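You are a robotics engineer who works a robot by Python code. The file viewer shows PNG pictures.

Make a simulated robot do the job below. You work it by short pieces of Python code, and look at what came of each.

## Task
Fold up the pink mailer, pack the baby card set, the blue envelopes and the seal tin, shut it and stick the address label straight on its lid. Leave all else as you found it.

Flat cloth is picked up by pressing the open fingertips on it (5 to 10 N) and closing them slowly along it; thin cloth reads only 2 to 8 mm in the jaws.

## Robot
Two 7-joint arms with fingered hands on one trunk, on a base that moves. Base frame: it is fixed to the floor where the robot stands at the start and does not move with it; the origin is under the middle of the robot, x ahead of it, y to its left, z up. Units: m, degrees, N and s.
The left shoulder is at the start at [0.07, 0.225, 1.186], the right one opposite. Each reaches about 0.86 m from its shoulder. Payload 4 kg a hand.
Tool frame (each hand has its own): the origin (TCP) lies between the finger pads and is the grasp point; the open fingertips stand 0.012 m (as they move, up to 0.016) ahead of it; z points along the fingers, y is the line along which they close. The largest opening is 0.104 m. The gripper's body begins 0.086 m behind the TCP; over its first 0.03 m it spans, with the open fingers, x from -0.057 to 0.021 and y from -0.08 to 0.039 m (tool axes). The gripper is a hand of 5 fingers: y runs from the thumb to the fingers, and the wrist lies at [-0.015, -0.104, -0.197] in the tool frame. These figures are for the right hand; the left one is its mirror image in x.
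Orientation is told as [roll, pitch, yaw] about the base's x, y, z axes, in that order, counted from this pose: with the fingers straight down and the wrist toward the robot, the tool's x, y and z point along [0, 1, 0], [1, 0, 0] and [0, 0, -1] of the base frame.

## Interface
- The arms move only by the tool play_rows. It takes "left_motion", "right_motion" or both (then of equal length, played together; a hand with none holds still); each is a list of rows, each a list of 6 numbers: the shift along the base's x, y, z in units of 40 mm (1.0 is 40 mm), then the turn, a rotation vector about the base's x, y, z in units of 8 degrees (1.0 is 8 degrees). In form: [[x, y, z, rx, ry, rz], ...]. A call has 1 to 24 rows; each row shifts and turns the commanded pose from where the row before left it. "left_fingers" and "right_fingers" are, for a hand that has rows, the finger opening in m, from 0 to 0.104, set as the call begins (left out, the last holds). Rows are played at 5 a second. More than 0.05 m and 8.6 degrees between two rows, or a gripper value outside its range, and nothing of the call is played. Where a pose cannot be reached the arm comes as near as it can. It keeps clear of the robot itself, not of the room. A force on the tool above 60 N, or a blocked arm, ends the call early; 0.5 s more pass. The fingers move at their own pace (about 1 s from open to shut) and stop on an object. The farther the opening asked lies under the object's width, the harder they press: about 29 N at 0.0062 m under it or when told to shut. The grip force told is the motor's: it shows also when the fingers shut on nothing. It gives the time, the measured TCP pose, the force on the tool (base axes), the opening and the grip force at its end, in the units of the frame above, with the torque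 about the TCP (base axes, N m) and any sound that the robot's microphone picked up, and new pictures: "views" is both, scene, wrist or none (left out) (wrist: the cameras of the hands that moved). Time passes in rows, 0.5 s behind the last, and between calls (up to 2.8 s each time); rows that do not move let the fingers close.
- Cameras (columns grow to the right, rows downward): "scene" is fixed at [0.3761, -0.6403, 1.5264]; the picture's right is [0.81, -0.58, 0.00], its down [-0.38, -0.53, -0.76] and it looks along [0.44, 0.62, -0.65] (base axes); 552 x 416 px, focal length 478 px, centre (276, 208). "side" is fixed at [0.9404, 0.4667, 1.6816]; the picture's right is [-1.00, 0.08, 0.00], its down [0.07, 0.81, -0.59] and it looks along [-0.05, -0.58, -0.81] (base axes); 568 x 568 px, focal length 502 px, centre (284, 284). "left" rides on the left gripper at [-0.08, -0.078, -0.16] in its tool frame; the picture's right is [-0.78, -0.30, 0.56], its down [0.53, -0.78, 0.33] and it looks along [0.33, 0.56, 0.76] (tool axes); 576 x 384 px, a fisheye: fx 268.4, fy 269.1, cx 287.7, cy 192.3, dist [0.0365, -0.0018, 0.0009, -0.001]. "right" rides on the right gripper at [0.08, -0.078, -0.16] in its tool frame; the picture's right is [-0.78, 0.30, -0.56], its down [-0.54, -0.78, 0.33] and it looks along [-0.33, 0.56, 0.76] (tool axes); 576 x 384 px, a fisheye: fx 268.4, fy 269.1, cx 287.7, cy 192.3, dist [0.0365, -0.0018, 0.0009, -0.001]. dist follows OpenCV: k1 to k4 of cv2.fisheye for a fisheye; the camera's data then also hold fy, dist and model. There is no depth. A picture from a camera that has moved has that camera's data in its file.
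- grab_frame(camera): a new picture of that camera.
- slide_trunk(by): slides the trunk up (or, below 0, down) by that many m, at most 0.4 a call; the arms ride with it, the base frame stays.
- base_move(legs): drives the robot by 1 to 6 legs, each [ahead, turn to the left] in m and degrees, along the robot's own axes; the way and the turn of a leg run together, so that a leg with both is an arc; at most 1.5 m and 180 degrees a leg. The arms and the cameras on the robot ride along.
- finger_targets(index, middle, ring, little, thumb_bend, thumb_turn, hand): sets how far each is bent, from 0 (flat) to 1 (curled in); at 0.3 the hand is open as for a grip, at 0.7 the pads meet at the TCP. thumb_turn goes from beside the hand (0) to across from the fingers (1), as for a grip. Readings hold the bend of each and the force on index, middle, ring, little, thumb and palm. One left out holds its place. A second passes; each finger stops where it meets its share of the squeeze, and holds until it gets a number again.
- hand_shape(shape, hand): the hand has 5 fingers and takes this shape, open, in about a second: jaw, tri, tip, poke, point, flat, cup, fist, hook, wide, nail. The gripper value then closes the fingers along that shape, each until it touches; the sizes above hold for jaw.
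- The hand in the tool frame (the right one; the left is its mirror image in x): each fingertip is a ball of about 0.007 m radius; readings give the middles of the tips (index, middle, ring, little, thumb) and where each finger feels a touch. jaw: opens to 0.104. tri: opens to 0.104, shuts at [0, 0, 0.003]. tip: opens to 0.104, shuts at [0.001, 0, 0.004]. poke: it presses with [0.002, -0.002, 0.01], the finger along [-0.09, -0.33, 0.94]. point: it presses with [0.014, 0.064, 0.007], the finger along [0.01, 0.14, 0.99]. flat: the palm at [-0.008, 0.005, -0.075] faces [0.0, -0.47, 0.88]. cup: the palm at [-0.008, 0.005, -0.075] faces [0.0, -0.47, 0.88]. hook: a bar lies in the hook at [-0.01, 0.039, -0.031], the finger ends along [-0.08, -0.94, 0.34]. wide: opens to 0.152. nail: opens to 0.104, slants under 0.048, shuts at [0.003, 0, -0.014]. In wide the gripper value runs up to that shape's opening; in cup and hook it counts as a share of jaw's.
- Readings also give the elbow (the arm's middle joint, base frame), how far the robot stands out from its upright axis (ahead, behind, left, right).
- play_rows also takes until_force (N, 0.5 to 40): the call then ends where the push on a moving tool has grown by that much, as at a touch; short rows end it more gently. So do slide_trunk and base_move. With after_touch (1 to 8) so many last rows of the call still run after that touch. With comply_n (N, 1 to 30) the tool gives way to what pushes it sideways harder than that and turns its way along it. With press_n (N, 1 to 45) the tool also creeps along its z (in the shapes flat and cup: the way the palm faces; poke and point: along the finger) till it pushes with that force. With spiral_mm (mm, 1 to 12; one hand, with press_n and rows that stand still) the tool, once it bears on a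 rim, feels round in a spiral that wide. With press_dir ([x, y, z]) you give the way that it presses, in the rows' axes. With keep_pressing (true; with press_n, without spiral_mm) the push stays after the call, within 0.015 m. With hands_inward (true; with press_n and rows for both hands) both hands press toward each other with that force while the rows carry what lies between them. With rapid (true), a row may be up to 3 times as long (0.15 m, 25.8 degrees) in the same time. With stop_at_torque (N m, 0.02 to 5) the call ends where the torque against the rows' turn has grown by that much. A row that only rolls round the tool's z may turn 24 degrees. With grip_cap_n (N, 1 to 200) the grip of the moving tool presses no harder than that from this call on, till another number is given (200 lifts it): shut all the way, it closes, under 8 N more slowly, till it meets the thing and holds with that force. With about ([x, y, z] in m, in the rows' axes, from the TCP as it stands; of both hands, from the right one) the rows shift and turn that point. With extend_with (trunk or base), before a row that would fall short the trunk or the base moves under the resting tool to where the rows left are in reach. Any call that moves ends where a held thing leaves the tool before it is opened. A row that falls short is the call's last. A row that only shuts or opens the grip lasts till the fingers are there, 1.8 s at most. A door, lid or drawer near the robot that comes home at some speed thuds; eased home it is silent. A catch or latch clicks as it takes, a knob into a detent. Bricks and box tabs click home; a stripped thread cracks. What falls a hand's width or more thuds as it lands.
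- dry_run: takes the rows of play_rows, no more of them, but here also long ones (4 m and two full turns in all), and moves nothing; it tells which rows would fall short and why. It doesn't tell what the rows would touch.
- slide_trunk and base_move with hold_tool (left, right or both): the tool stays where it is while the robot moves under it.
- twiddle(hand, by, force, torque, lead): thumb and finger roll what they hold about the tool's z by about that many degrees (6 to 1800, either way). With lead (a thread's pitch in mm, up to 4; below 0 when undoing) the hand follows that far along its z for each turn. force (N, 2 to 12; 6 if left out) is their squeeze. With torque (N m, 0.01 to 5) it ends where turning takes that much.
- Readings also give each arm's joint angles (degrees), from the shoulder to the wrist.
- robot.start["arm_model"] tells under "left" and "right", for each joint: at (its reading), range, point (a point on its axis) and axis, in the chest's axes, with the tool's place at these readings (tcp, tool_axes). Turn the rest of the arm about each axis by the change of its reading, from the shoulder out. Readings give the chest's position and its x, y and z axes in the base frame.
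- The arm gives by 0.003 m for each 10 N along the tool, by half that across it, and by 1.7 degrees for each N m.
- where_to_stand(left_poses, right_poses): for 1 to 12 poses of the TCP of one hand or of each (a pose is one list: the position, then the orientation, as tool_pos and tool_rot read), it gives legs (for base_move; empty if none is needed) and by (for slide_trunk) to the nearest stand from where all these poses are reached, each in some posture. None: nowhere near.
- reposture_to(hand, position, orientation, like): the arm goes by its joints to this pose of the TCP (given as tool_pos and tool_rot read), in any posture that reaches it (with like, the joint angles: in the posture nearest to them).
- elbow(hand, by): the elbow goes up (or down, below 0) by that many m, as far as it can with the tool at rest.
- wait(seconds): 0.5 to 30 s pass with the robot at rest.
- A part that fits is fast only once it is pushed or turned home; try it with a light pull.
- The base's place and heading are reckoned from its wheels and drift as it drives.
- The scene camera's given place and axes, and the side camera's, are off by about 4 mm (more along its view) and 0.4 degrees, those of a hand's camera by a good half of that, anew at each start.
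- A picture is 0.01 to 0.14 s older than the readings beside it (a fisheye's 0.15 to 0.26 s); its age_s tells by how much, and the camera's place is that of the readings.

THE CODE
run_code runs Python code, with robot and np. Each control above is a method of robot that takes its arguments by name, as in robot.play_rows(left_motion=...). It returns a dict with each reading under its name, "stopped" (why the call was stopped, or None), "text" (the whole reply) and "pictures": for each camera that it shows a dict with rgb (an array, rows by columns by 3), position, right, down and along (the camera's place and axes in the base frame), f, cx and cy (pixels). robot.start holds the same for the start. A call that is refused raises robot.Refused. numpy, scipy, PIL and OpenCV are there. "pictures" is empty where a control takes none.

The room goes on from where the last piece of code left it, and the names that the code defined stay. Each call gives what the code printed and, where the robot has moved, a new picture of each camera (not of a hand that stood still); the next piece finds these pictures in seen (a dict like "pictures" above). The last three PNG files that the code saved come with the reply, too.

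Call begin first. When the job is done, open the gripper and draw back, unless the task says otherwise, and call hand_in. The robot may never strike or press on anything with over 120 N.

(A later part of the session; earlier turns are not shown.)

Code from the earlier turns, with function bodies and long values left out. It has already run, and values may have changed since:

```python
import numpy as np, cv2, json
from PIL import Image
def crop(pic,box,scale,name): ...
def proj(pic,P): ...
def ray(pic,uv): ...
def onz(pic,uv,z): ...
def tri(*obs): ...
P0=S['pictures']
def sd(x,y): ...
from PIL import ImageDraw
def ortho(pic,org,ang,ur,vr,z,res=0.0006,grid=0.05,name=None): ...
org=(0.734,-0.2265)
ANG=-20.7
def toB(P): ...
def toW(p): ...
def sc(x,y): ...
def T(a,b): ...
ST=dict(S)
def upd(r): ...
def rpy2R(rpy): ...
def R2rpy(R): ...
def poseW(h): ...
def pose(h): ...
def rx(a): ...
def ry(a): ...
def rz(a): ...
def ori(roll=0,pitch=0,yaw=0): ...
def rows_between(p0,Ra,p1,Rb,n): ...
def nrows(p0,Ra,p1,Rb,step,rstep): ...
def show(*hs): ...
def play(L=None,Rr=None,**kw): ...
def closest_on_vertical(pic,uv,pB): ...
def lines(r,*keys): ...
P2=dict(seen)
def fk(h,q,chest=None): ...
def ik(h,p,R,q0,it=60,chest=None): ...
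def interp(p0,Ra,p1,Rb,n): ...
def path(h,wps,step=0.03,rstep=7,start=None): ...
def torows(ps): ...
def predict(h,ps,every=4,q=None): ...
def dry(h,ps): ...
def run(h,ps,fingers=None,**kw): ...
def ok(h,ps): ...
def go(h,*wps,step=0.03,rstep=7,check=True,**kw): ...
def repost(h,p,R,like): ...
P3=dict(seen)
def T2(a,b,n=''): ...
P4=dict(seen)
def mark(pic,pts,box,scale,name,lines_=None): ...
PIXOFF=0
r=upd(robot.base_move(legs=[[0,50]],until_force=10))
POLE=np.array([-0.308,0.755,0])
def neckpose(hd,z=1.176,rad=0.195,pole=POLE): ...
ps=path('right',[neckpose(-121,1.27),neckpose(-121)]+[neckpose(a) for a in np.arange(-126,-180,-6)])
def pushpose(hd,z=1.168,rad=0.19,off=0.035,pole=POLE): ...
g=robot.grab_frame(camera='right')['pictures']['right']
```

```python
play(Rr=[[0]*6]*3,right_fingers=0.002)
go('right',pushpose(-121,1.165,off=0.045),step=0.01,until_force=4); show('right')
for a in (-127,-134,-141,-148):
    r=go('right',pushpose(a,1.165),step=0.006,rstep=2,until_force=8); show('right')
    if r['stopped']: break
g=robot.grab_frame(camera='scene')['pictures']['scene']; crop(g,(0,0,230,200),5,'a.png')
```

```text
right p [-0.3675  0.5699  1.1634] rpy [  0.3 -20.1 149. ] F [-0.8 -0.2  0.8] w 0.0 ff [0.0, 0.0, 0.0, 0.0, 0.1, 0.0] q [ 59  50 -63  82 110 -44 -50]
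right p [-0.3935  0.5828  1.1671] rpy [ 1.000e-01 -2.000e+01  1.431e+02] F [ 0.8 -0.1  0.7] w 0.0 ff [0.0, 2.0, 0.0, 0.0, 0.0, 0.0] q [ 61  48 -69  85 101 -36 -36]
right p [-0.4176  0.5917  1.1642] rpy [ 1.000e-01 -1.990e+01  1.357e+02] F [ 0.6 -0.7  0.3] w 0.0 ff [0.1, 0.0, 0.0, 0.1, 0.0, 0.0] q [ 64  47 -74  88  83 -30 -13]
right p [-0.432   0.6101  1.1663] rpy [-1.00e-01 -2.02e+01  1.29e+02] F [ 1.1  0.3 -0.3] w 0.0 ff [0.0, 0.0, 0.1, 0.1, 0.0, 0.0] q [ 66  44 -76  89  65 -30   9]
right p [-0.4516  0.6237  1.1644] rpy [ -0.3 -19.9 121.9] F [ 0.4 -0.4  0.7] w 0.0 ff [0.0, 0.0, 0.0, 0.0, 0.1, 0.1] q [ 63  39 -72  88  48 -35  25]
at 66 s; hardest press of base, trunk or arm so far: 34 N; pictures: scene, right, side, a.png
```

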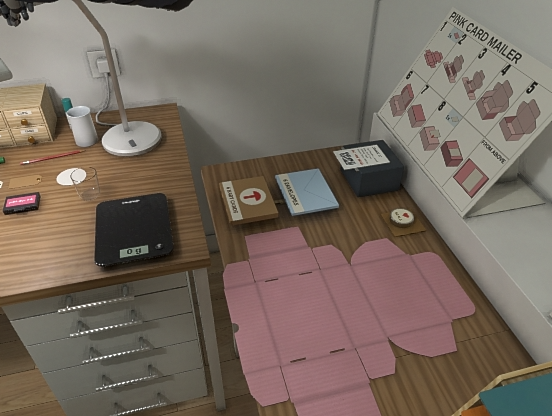

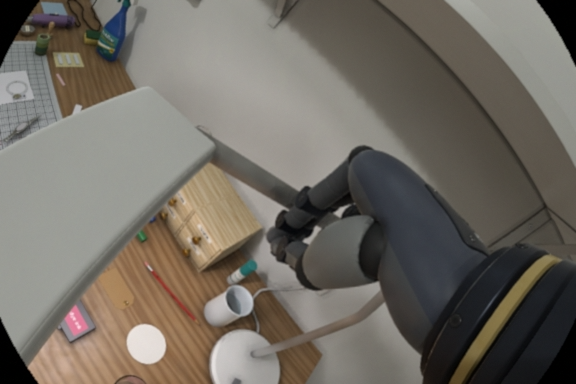

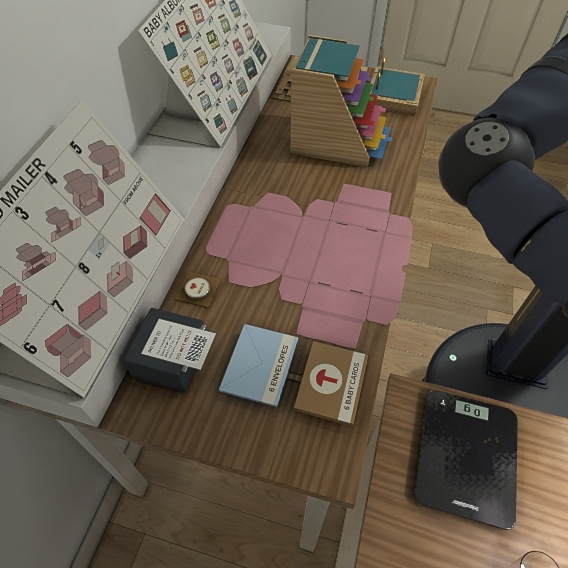

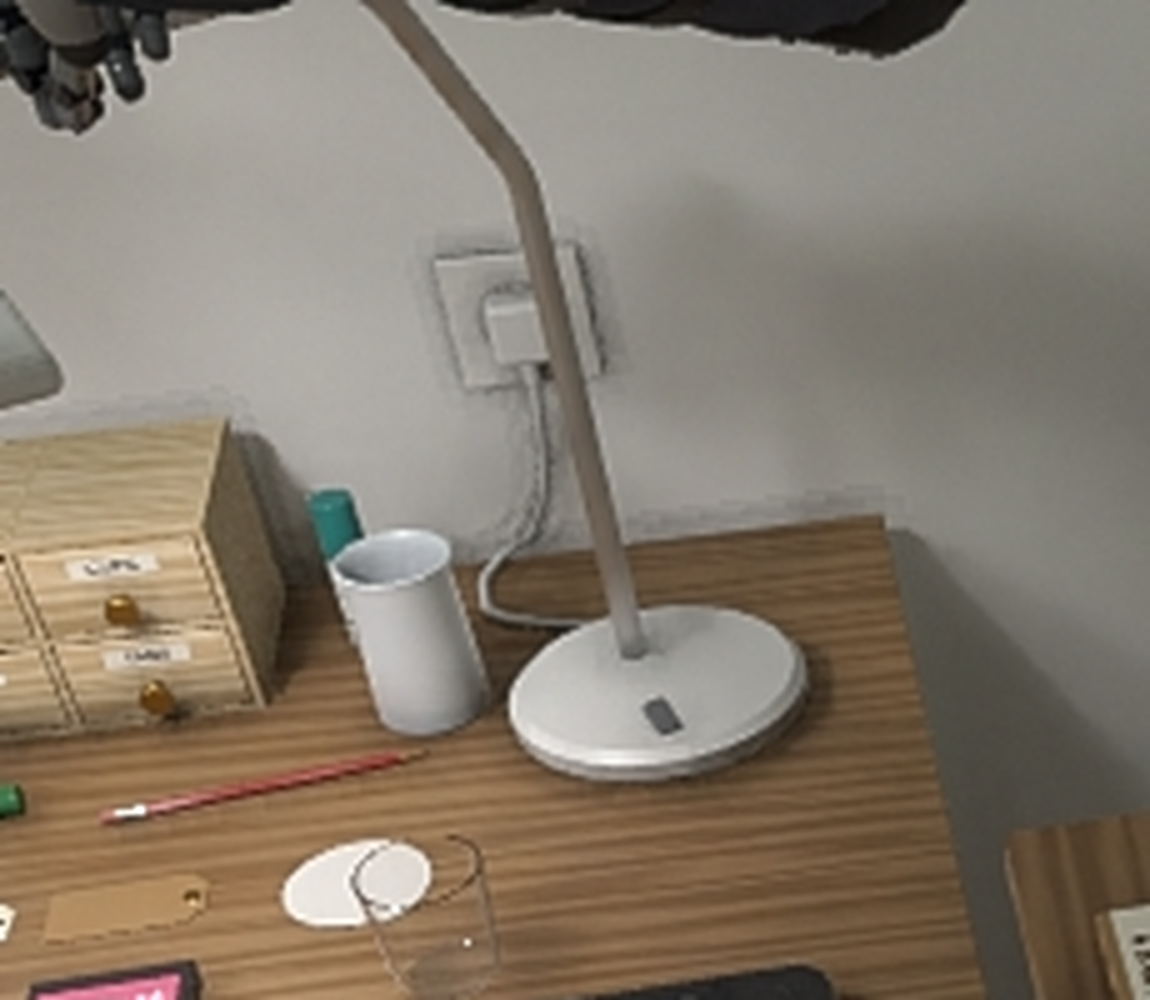

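```python
go('right',pushpose(-145,1.165,off=0.045),step=0.01)
go('right',([-0.40,0.55,1.27],ori(0,-15,125)),([-0.30,0.42,1.32],ori(0,0,120)))
g=robot.grab_frame(camera='right')['pictures']['right']; gl=robot.grab_frame(camera='left')['pictures']['left']
a=ortho(g,org,ANG,(-0.75,-0.15),(0.15,0.85),1.18,res=0.001); b=ortho(g,org,ANG,(-0.5,-0.1),(0.45,0.9),0.797,res=0.0006)
c=ortho(gl,org,ANG,(-0.5,-0.1),(0.45,0.9),0.797,res=0.0006); d=ortho(P0['scene'],org,ANG,(-0.5,-0.1),(0.45,0.9),0.797,res=0.0006); e=ortho(P4['scene'],org,ANG,(-0.5,-0.1),(0.45,0.9),0.797,res=0.0006)
def hcat(ims,name):
    H=max(i.height for i in ims); o=Image.new('RGB',(sum(i.width for i in ims),H)); x=0
    for i in ims: o.paste(i,(x,0)); x+=i.width
    if name: o.save(name)
    return o
a.save('a.png'); hcat([b,c],'b.png'); hcat([d,e],'c.png')
```

```text
at 70 s; hardest press of base, trunk or arm so far: 34 N; pictures: scene, right, side, a.png, b.png, c.png
```

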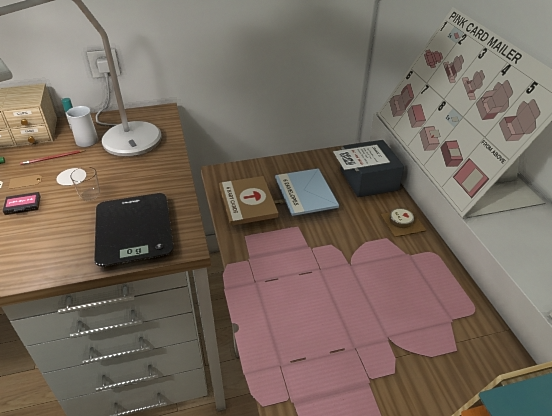

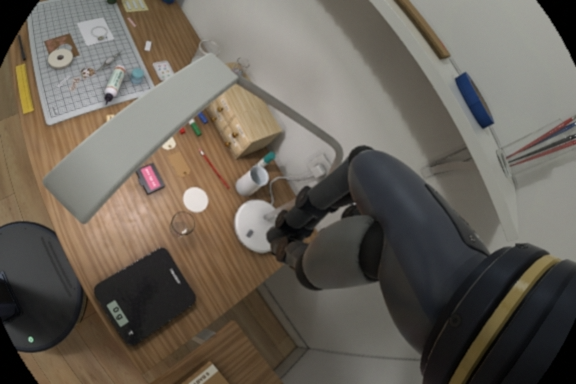

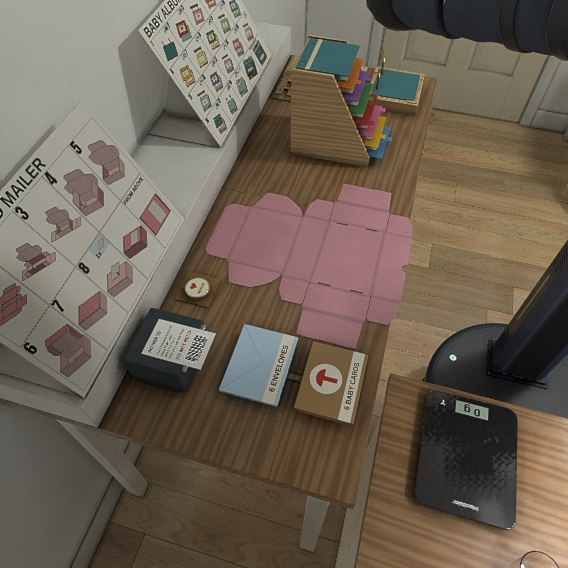

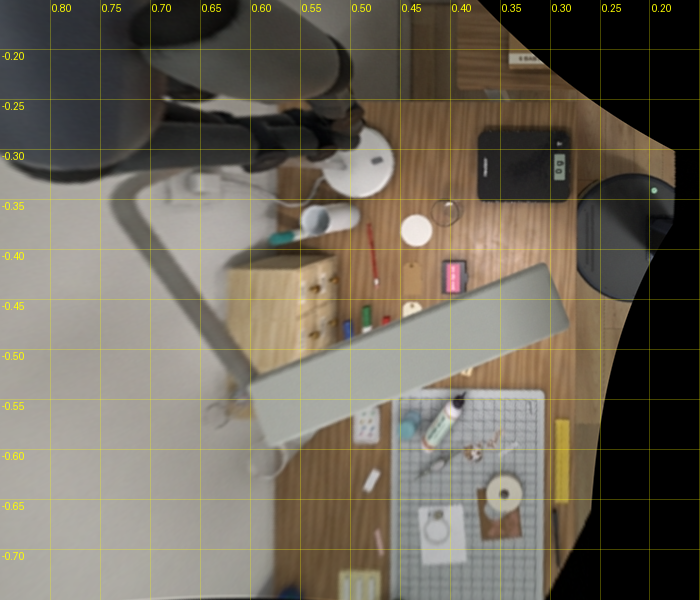

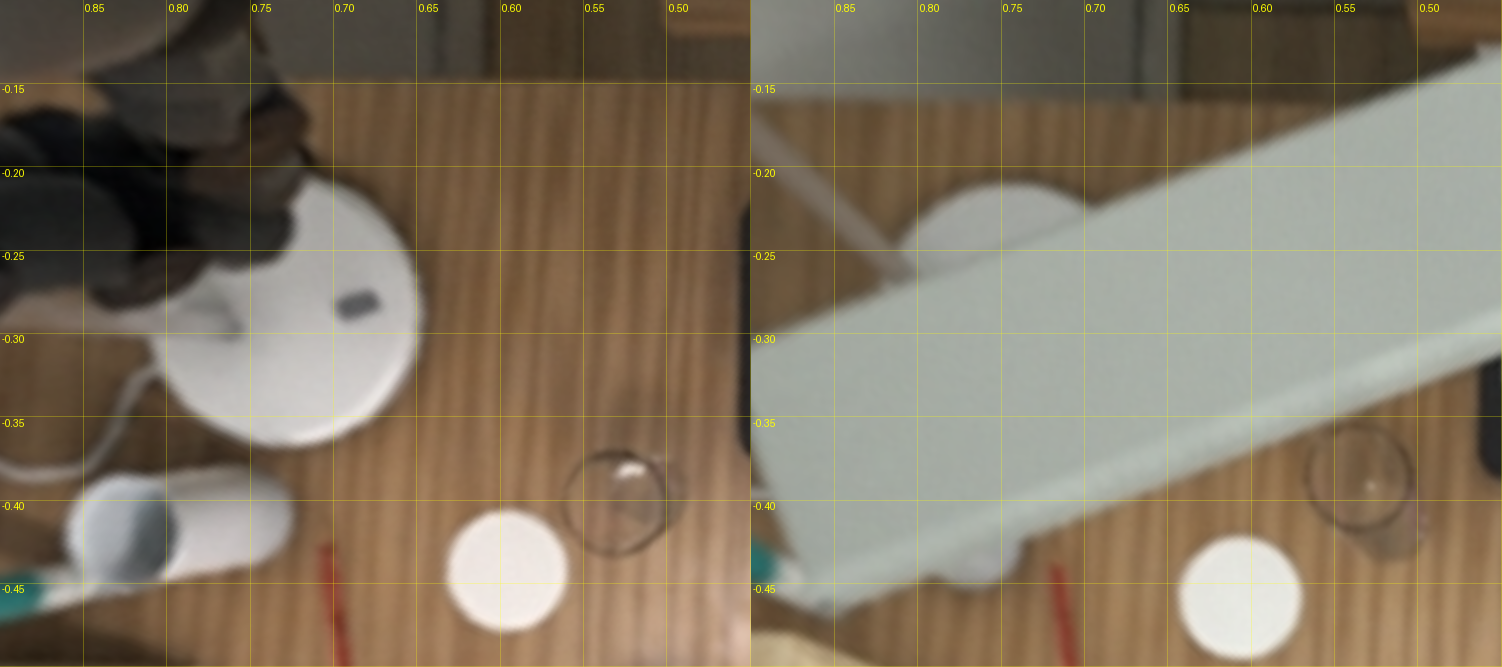

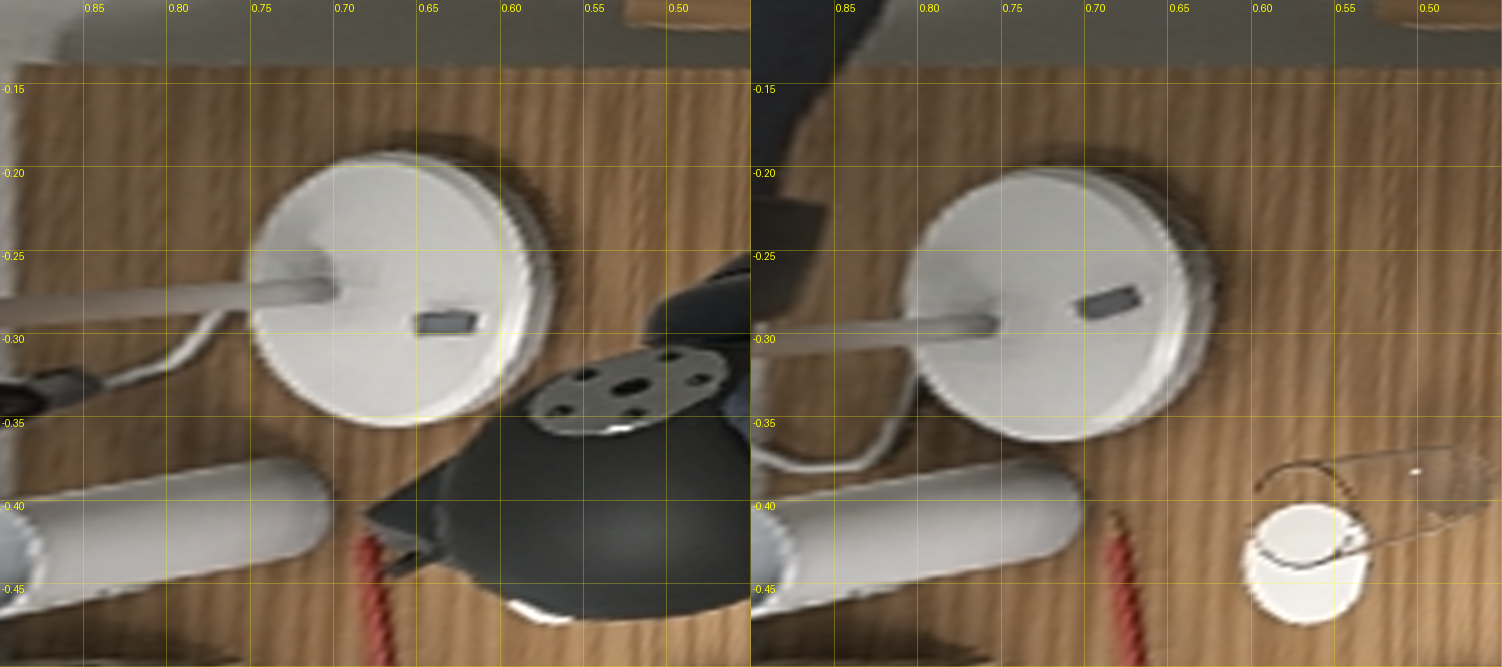

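```python
r=upd(robot.base_move(legs=[[0,30]],until_force=10)); lines(r,'leant','heading','bump'); print(r['stopped'])
r=upd(robot.hand_shape(shape='poke',hand='right')); print(ST['right_fingertips'],ST['right_bend'])
ps=path('right',[([-0.35,0.50,1.32],ori(0,-10,125)),([-0.20,0.64,1.25],ori(0,-25,110))])
predict('right',ps); 
if ok('right',ps): run('right',ps)
show(); 
for h in('left','right'): print(np.round(fk(h,ST[h+'_joint angles'])['pts'][[1,3,5]],3))
```

```text
| robot x, y, heading: [0.1928, -0.0773, 98.6]
None
[[0.0015, -0.0001, 0.0028], [-0.0089, -0.003, -0.0448], [-0.0249, -0.0073, -0.0497], [-0.0369, -0.0082, -0.0576], [0.0144, 0.0016, -0.038]] [0.71, 0.92, 0.92, 0.93, 1.0, 0.88]
0 [-0.567  0.485  1.32 ] err 0.0000 [ 82  74 -65 123  85 -70  20] elb [-0.18  0.37  1.43] wr [-0.47  0.45  1.52]
4 [-0.458  0.493  1.32 ] err 0.0000 [ 79  98 -65 130  88 -59  17] elb [-0.1   0.26  1.45] wr [-0.36  0.42  1.51]
8 [-0.35  0.5   1.32] err 0.0000 [ 80 118 -72 129  93 -47   9] elb [-0.07  0.15  1.47] wr [-0.26  0.4   1.5 ]
12 [-0.275  0.57   1.285] err 0.0000 [ 81 118 -85 115  93 -31  -2] elb [-0.07  0.15  1.46] wr [-0.19  0.44  1.44]
16 [-0.2   0.64  1.25] err 0.0001 [ 89 113 -99  98 106 -19 -19] elb [-0.07  0.18  1.44] wr [-0.13  0.48  1.38]
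left p [-0.9797  0.2848  1.3387] rpy [  0.4  -0.3 109.7] F [ 0.7  0.5 -0.6] w 0.1036 ff [0.0, 0.0, 0.0, 0.0, 0.0, 0.0] q [ 130   57 -117  123   79  -63   60]
right p [-0.201   0.641   1.2489] rpy [-1.000e-01 -2.500e+01  1.102e+02] F [-0.7  0.2  0.5] w 0.0 ff [0.0, 0.0, 0.1, 0.1, 0.0, 0.0] q [ 87 113 -98  98 108 -19 -20]
[[-0.79  -0.1    1.436]
 [-1.099 -0.095  1.554]
 [-0.956  0.18   1.534]]
[[-0.398  0.121  1.436]
 [-0.072  0.177  1.438]
 [-0.125  0.478  1.383]]
at 80 s; hardest press of base, trunk or arm so far: 34 N; pictures: scene, right, left, side
```

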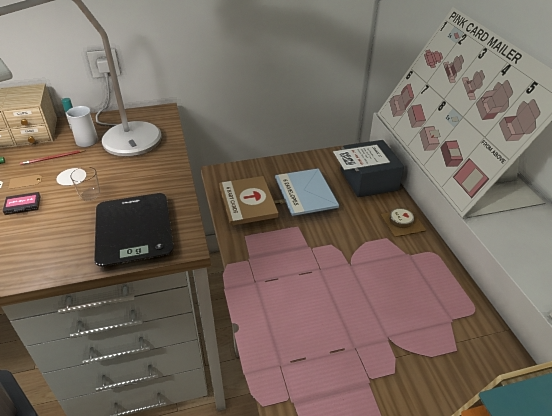

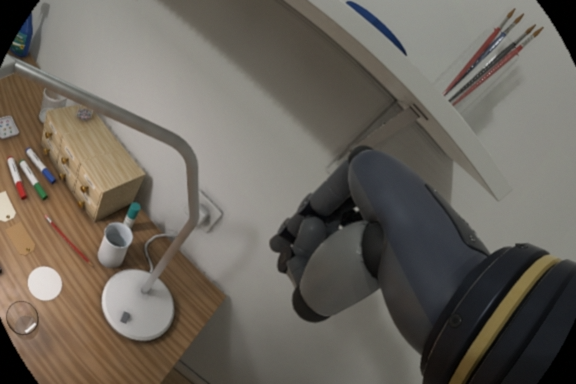

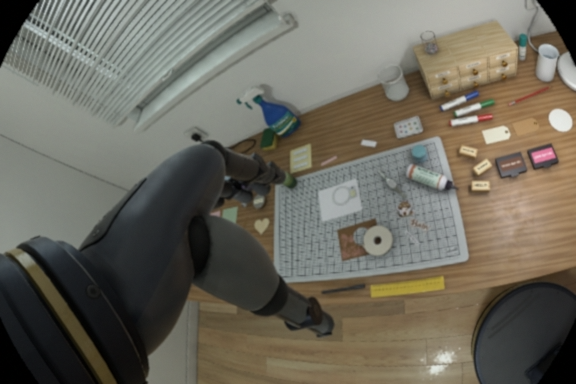

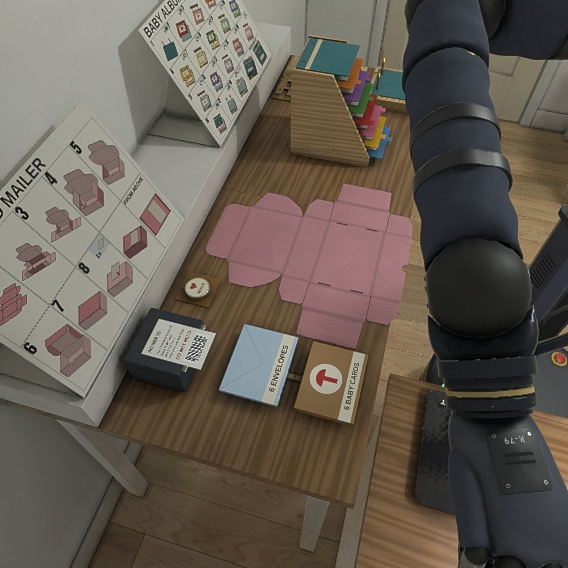

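```python
for by in (-0.17,-0.17):
    r=upd(robot.slide_trunk(by=by,until_force=8)); lines(r,'leant','chest pos'); print(r['stopped'])
    if r['stopped'] or 'leant' in r['text']: raise RuntimeError
ps=path('right',[([-0.235,0.80,0.85],ori(0,-25,110))]); predict('right',ps)
if ok('right',ps): run('right',ps,until_force=5)
show('right')
g=robot.grab_frame(camera='right')['pictures']['right']; ortho(g,org,ANG,(-0.5,-0.1),(0.5,0.95),0.797,res=0.0005,name='a.png')
```

```text
| chest position: [0.193, -0.0759, 1.2668]
None
  | chest position: [0.1932, -0.0754, 1.0977]
None
0 [-0.201  0.64   0.908] err 0.0000 [ 87 113 -98  98 107 -18 -20] elb [-0.07  0.18  1.1 ] wr [-0.13  0.48  1.04]
4 [-0.224  0.747  0.869] err 0.0001 [  95   92 -112   74  129  -14  -38] elb [-0.11  0.29  1.09] wr [-0.15  0.58  1.  ]
6 [-0.235  0.8    0.85 ] err 0.0000 [  87   80 -110   58  159  -16  -63] elb [-0.15  0.34  1.09] wr [-0.16  0.64  0.98]
right p [-0.237   0.8005  0.8487] rpy [ 1.000e-01 -2.500e+01  1.102e+02] F [ 0.5  0.5 -0.3] w 0.0 ff [0.0, 0.0, 0.0, 0.1, 0.0, 0.0] q [  83   80 -106   58  156  -16  -61]
at 110 s; hardest press of base, trunk or arm so far: 34 N; pictures: scene, right, left, side, a.png
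```

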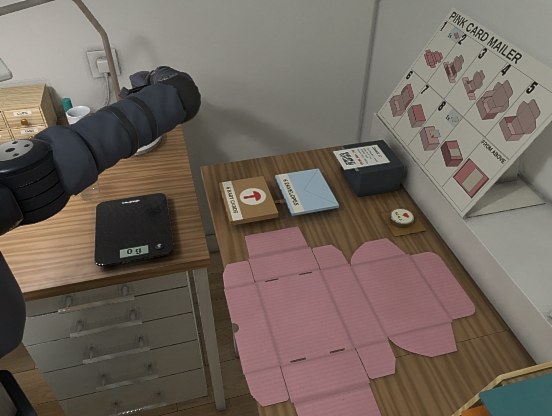

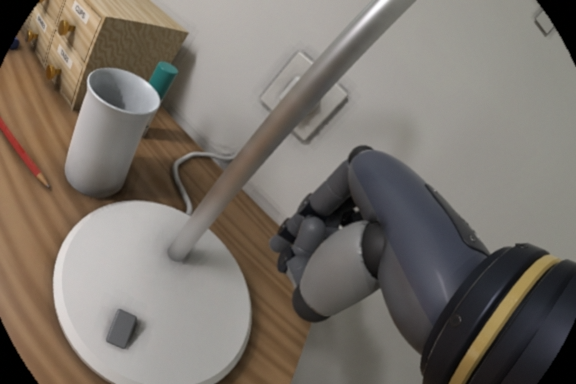

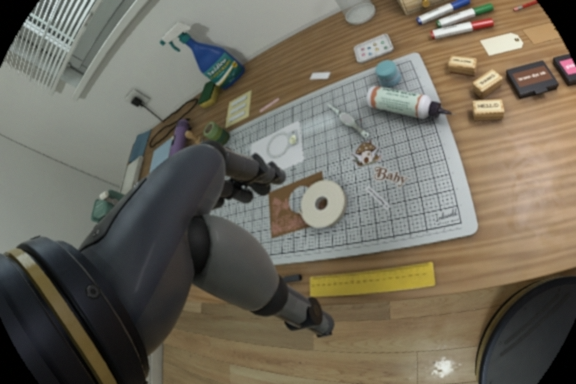

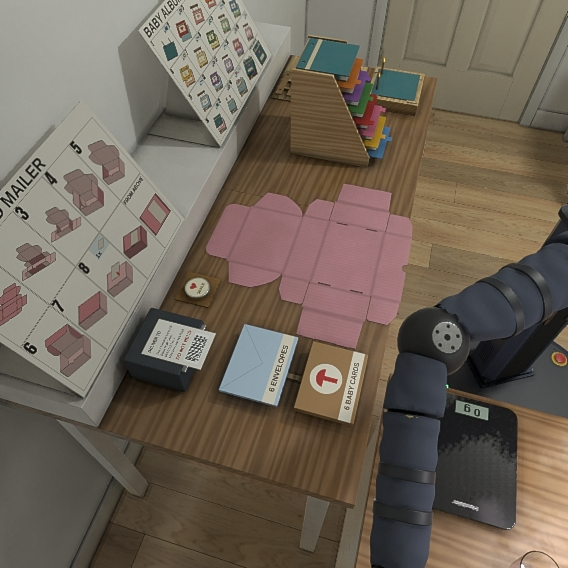

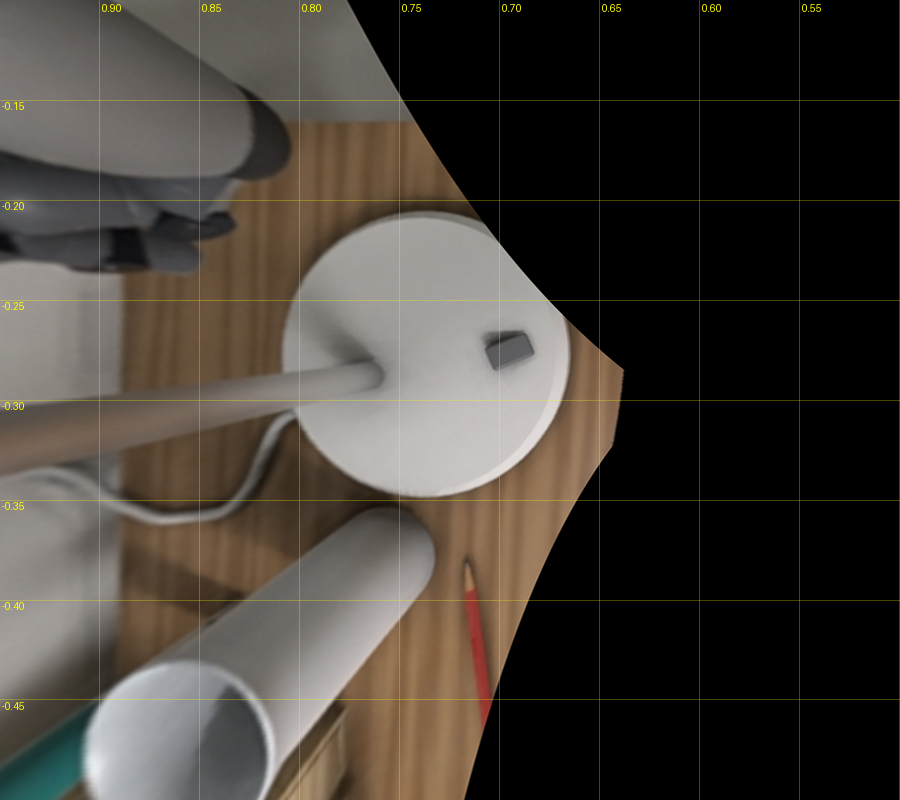

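```python
P5=dict(seen)
for n,a,b in [('switch',(122,328),(222,259.5)),('pencil tip',(50,188),None)]:
    if b: print(n,[ (toB(x[0]),x[1]) for x in [tri((P5['right'],a),(P4['right'],b))]])
print('pencil',[ (toB(x[0]),x[1]) for x in [tri((P5['right'],(50,188)),(P4['scene'],(428/5,751/5)))]])
print('switch',[ (toB(x[0]),x[1]) for x in [tri((P5['right'],(122,328)),(P4['scene'],(662/5,716/5)))]])
a=ortho(P5['right'],org,ANG,(-0.45,-0.15),(0.6,0.9),0.768,res=0.0005); b=ortho(P4['scene'],org,ANG,(-0.45,-0.15),(0.6,0.9),0.768,res=0.0005); hcat([a,b],'a.png')
```

```text
switch [(array([-0.28373718,  0.70579178,  0.76243722]), [array([-7.9, -5.1]), array([1.3, 1.3])])]
pencil [(array([-0.4126046 ,  0.73820431,  0.75814766]), [array([-0.5, -5.9]), array([1.6, 1. ])])]
switch [(array([-0.27889569,  0.69878452,  0.78776188]), [array([-3.7, -3.5]), array([ 1.1, -0.2])])]
at 110 s; hardest press of base, trunk or arm so far: 34 N; pictures: a.png
```

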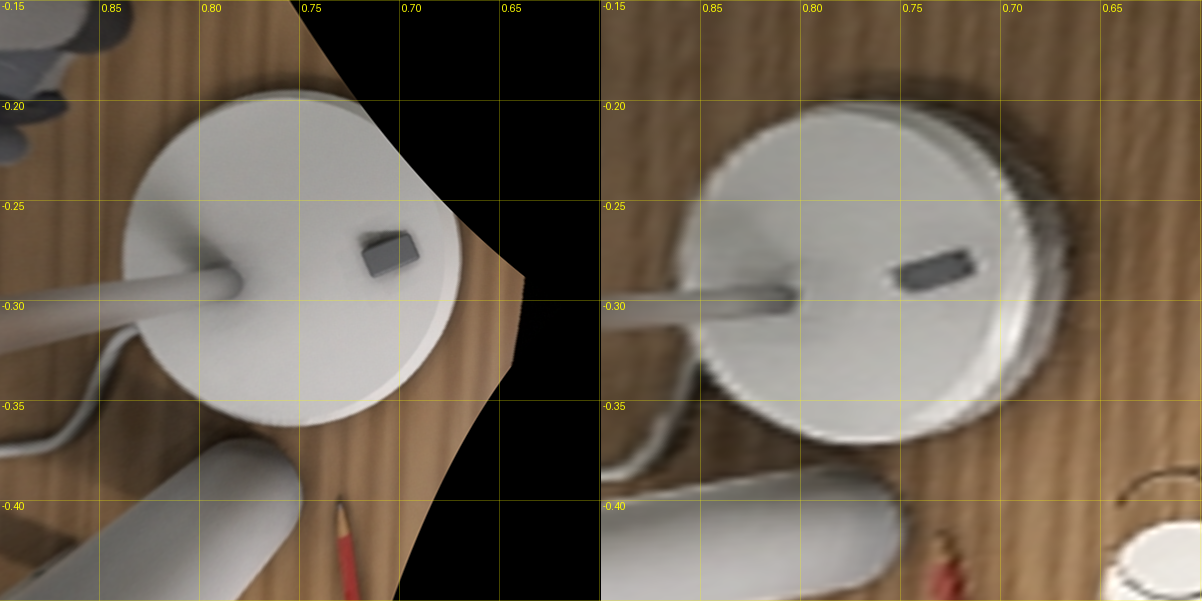

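```python
go('right',([-0.205,0.83,0.82],ori(0,-25,110)),until_force=4)
r=go('right',([-0.205,0.83,0.745],None),step=0.003,until_force=2.5); show('right')
def tipB(h,i=0):
    p,R=pose(h); return p+R@np.array(ST[h+'_fingertips'][i])
print('tip',tipB('right'))
zd=tipB('right')[2]-0.007
p,R=pose('right'); go('right',(p+[0,0,0.03],None),step=0.01)
g=robot.grab_frame(camera='right')['pictures']['right']; ortho(g,org,ANG,(-0.45,-0.1),(0.6,0.95),zd+0.014,res=0.0005,name='a.png')
```

```text
DRY: right hand would fall short: row 23 (row 23: the arm is stretched; short by 0.004 m and 0.0 degrees; the last pose is in reach with the trunk moved by -0.05 m; with extend_with the robot looks for a place from which the rows are in reach)
right fingertips at the last pose, as now bent (base frame): [[0.833, 0.622, 0.741], [0.843, 0.599, 0.785], [0.859, 0.591, 0.792], [0.871, 0.587, 0.795], [0.828, 0.601, 0.78]]
Traceback (most recent call last):
  File "code27", line 3, in <module>
    r=go('right',([-0.205,0.83,0.745],None),step=0.003,until_force=2.5); show('right')
  File "code13", line 8, in go
    if check and not ok(h,ps): raise RuntimeError('not reachable')
                               ^^^^^^^^^^^^^^^^^^^^^^^^^^^^^^^^^^^
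RuntimeError: not reachable
at 112 s; hardest press of base, trunk or arm so far: 34 N; pictures: scene, right, side
```

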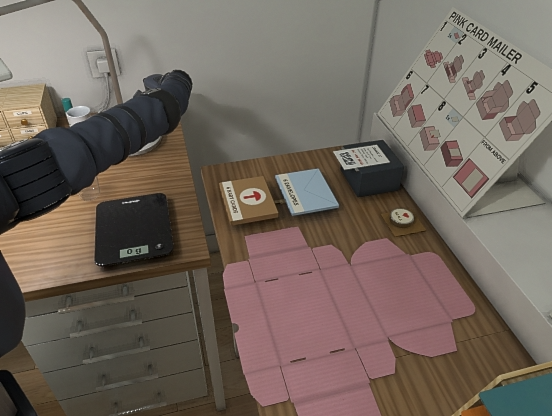

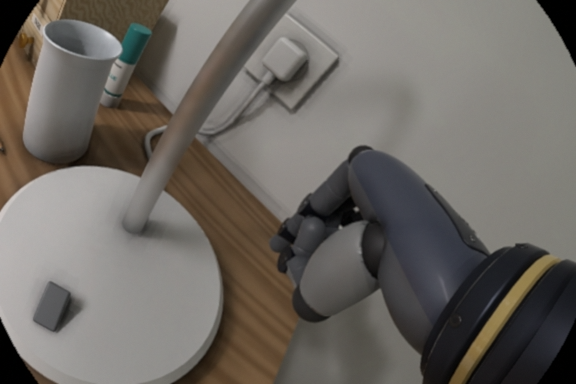

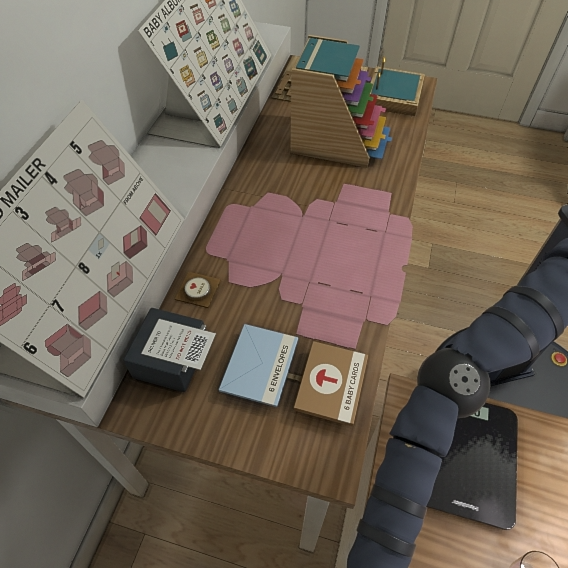

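```python
P6=dict(seen)
for n,a,b in [('switch',(122,328),(52,306)),('pole',(178,254),(134,226))]:
    P,e=tri((P5['right'],a),(P6['right'],b)); print(n,toB(P),e)
r=upd(robot.slide_trunk(by=-0.07,hold_tool='right')); lines(r,'leant','chest pos'); print(r['stopped']); show('right'); print(toB(ST['right_elbow']))
def tipB(h,i=0):
    p,R=pose(h); return p+R@np.array(ST[h+'_fingertips'][i])
r=go('right',([-0.205,0.83,0.745],None),step=0.0035,until_force=2.5); show('right')
print('tip',tipB('right'))
zd=tipB('right')[2]-0.007
p,R=pose('right'); go('right',(p+[0,0,0.03],None),step=0.01)
g=robot.grab_frame(camera='right')['pictures']['right']; ortho(g,org,ANG,(-0.45,-0.1),(0.6,0.95),zd+0.014,res=0.0005,name='a.png')
```

```text
switch [-0.2762227   0.70285354  0.773206  ] [array([-0.3,  1.5]), array([ 0.5, -1.8])]
pole [-0.28924406  0.78674758  0.76798741] [array([-0.7,  1.1]), array([ 0.8, -1.3])]
  | chest position: [0.1925, -0.0749, 1.0299]
None
right p [-0.2023  0.8299  0.823 ] rpy [-1.000e-01 -2.510e+01  1.097e+02] F [ 0.5  0.9 -0.2] w 0.0 ff [0.0, 0.0, 0.1, 0.1, 0.0, 0.0] q [ 79  75 -91  42 146 -29 -57]
[-0.17794295  0.36057918  1.0064    ]
STOPPED: stopped in row 21 (right hand): the force on the tool changed by as much as was asked; the commanded pose now lies on the row's line, as far along as the tool got
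right p [-0.2034  0.8278  0.7598] rpy [-1.000e-01 -2.510e+01  1.097e+02] F [-0.1  0.3  0.4] w 0.0 ff [0.8, 0.0, 0.1, 0.0, 0.2, 0.0] q [ 56  70 -65  36 144 -30 -64]
tip [-0.20525887  0.8278527   0.75656014]
at 120 s; hardest press of base, trunk or arm so far: 34 N; pictures: scene, right, left, side, a.png
```

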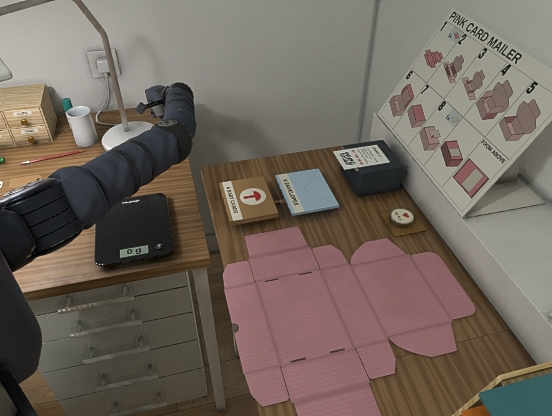

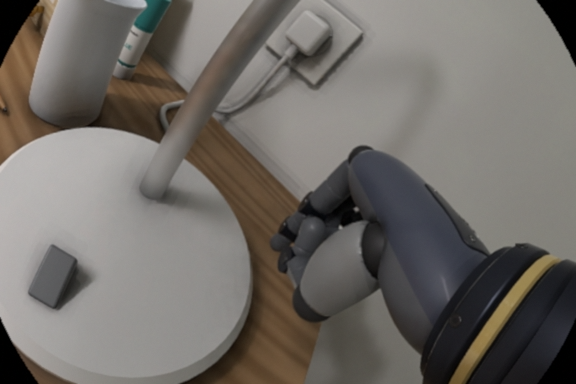

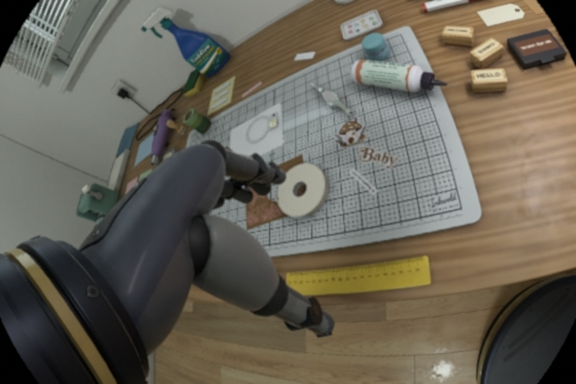

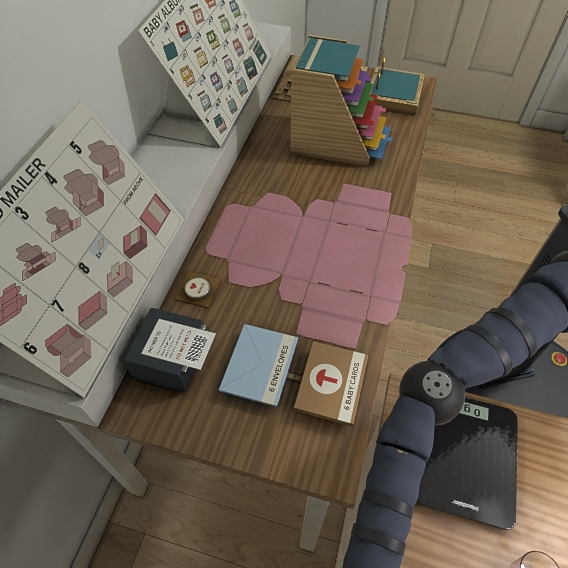

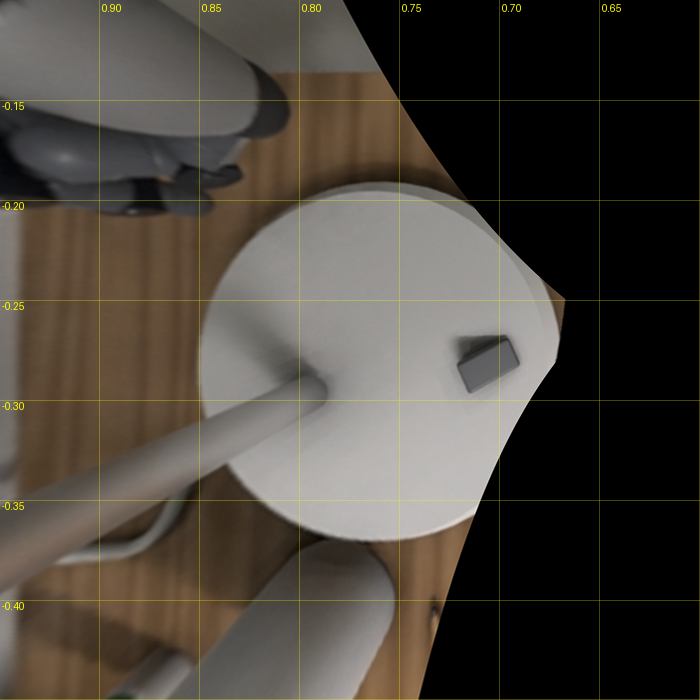

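```python
Cn=np.array([-0.279,0.757,0.7625]); Cf=Cn+[0.009,-0.056,0]
def rim(t,rad=0.093,th0=68): 
    th=np.radians(th0-27*t); return Cn+(Cf-Cn)*t+rad*np.array([np.cos(th),np.sin(th),0])+[0.002,0,0]
Rh=ori(0,-28,110)
go('right',(rim(0,0.103)+[0,0,0.03],Rh),step=0.01,until_force=4)
r=go('right',(rim(0,0.103),Rh),step=0.004,until_force=3); show('right')
if not r['stopped']:
    r=go('right',(rim(0),Rh),(rim(0.25),Rh),(rim(0.5),Rh),step=0.003,until_force=18); show('right')
g=robot.grab_frame(camera='right')['pictures']['right']; ortho(g,org,ANG,(-0.45,-0.1),(0.55,0.9),0.768,res=0.0005,name='a.png')
```

```text
STOPPED: stopped in row 8 (right hand): the force on the tool changed by as much as was asked; the commanded pose now lies on the row's line, as far along as the tool got
right p [-0.2376  0.853   0.7668] rpy [ 1.000e-01 -2.820e+01  1.099e+02] F [0.1 0.8 1.2] w 0.0 ff [0.1, 0.0, 0.0, 0.0, 0.8, 0.0] q [ 58  65 -60  32 140 -29 -65]
at 124 s; hardest press of base, trunk or arm so far: 34 N; pictures: scene, right, side, a.png
```

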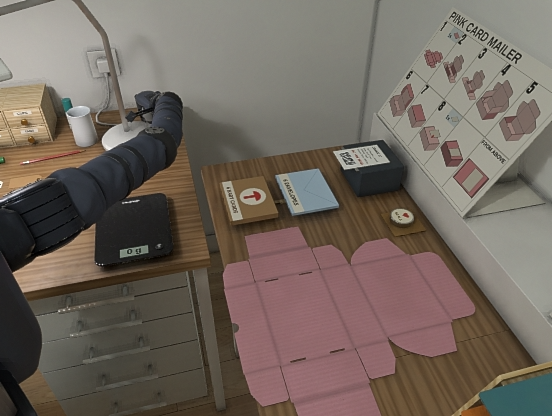

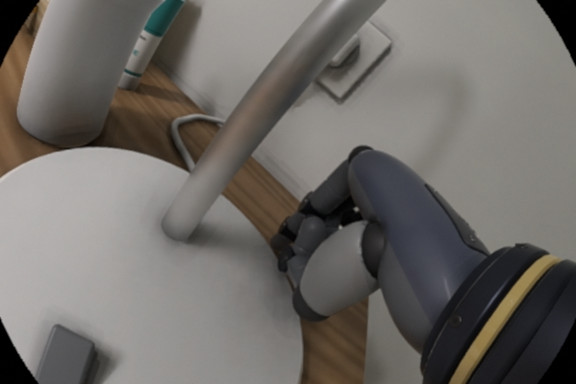

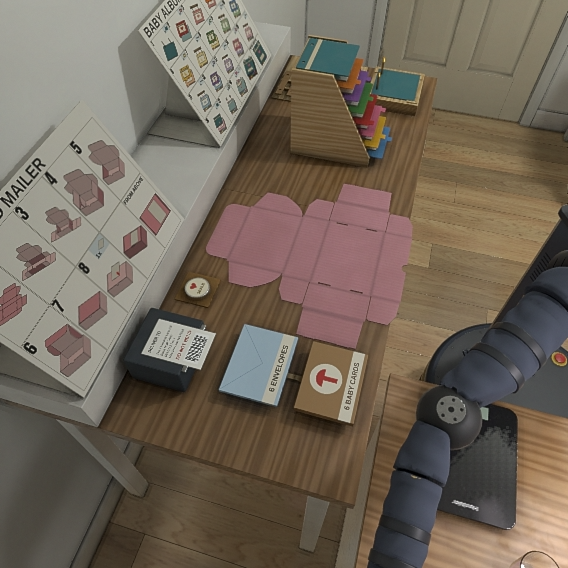

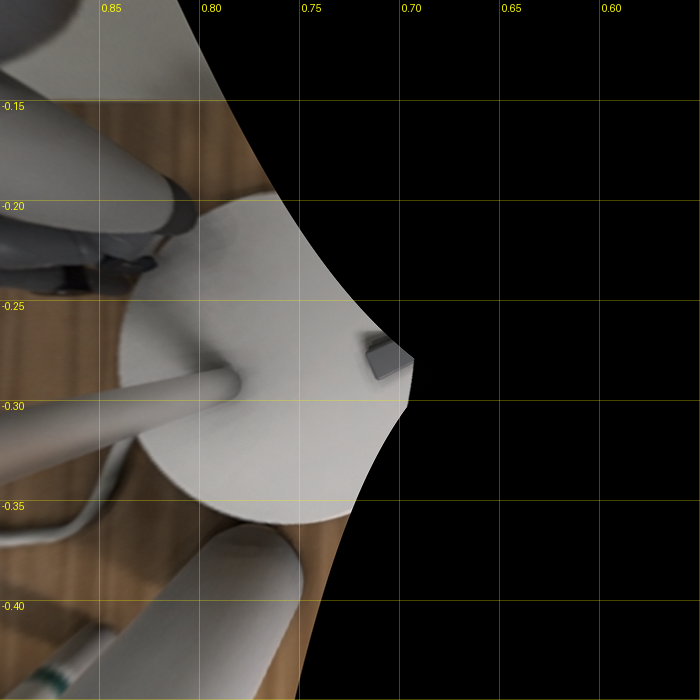

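```python
Rh=ori(0,-20,110)
go('right',(rim(0,0.099)+[0,0,0.006],Rh),step=0.004,rstep=2)
r=go('right',(rim(0,0.099),Rh),step=0.002,until_force=3); show('right')
r=go('right',(rim(0),Rh),(rim(0.25),Rh),(rim(0.5),Rh),step=0.003,until_force=18); show('right')
g=robot.grab_frame(camera='right')['pictures']['right']; ortho(g,org,ANG,(-0.45,-0.1),(0.55,0.9),0.768,res=0.0005,name='a.png')
```

```text
right p [-0.2397  0.8497  0.7629] rpy [  0.2 -20.1 110.2] F [-1.   0.5  2.6] w 0.0 ff [0.1, 0.1, 0.1, 0.0, 2.2, 0.0] q [ 66  62 -69  26 129 -35 -54]
right p [-0.2172  0.8055  0.7624] rpy [ -0.2 -19.6 109.5] F [1.1 4.3 2.8] w 0.0 ff [5.0, 0.0, 0.0, 0.0, 1.0, 0.0] q [ 59  76 -70  49 129 -27 -45]
at 131 s; hardest press of base, trunk or arm so far: 34 N; pictures: scene, right, side, a.png
```

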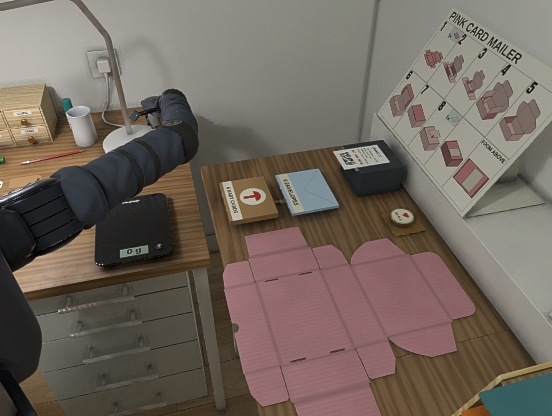

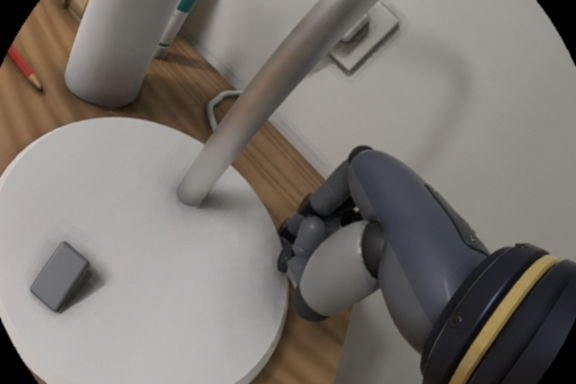

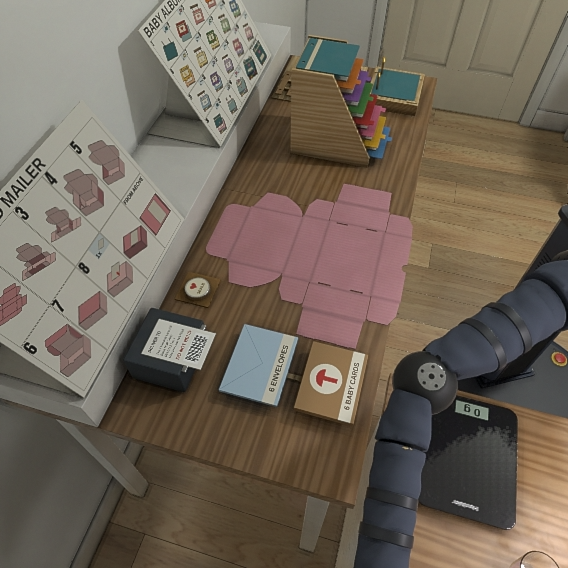

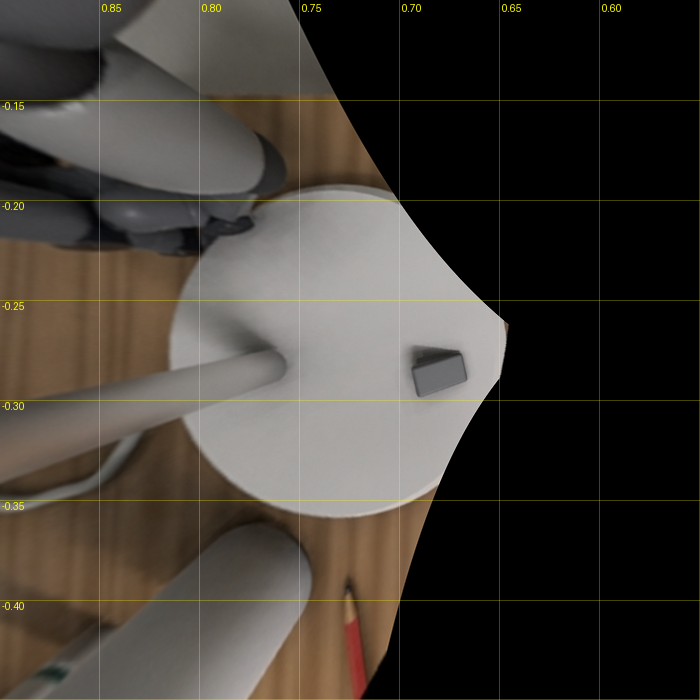

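```python
r=go('right',(rim(0.75),Rh),(rim(1.03),Rh),step=0.003,until_force=18); show('right')
go('right',(rim(1.03,0.102),Rh),(rim(1.03,0.105)+[0,0,0.04],Rh),step=0.008)
go('right',([-0.16,0.66,0.95],ori(0,-20,110)))
r=upd(robot.slide_trunk(by=0.17,until_force=8)); lines(r,'leant','chest pos'); print(r['stopped'])
r=upd(robot.slide_trunk(by=0.21)); lines(r,'leant','chest pos'); print(r['stopped'])
show()
g=robot.grab_frame(camera='scene')['pictures']['scene']
hcat([mark(P0['scene'],[],(0,0,200,200),3.5,None),mark(g,[],(0,0,200,200),3.5,None)],'a.png')
```

```text
right p [-0.1948  0.7587  0.7604] rpy [ -0.  -20.2 110.1] F [2.9 2.3 1.5] w 0.0 ff [4.4, 0.0, 0.0, 0.1, 0.0, 0.0] q [ 49  86 -68  61 141 -21 -51]
  | chest position: [0.1931, -0.0742, 1.1937]
None
  | chest position: [0.1926, -0.0744, 1.4058]
None
left p [-0.9793  0.2845  1.307 ] rpy [  0.4  -0.2 109.8] F [ 0.5  0.4 -0.5] w 0.1036 ff [0.0, 0.0, 0.0, 0.1, 0.0, 0.0] q [ 130   57 -117  123   79  -64   60]
right p [-0.1623  0.6627  1.3287] rpy [ -0.3 -19.6 109.9] F [0.6 0.1 0.3] w 0.0 ff [0.1, 0.0, 0.1, 0.0, 0.0, 0.0] q [ 60 111 -61  84 120 -38 -24]
at 153 s; hardest press of base, trunk or arm so far: 34 N; pictures: scene, right, left, side, a.png
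```

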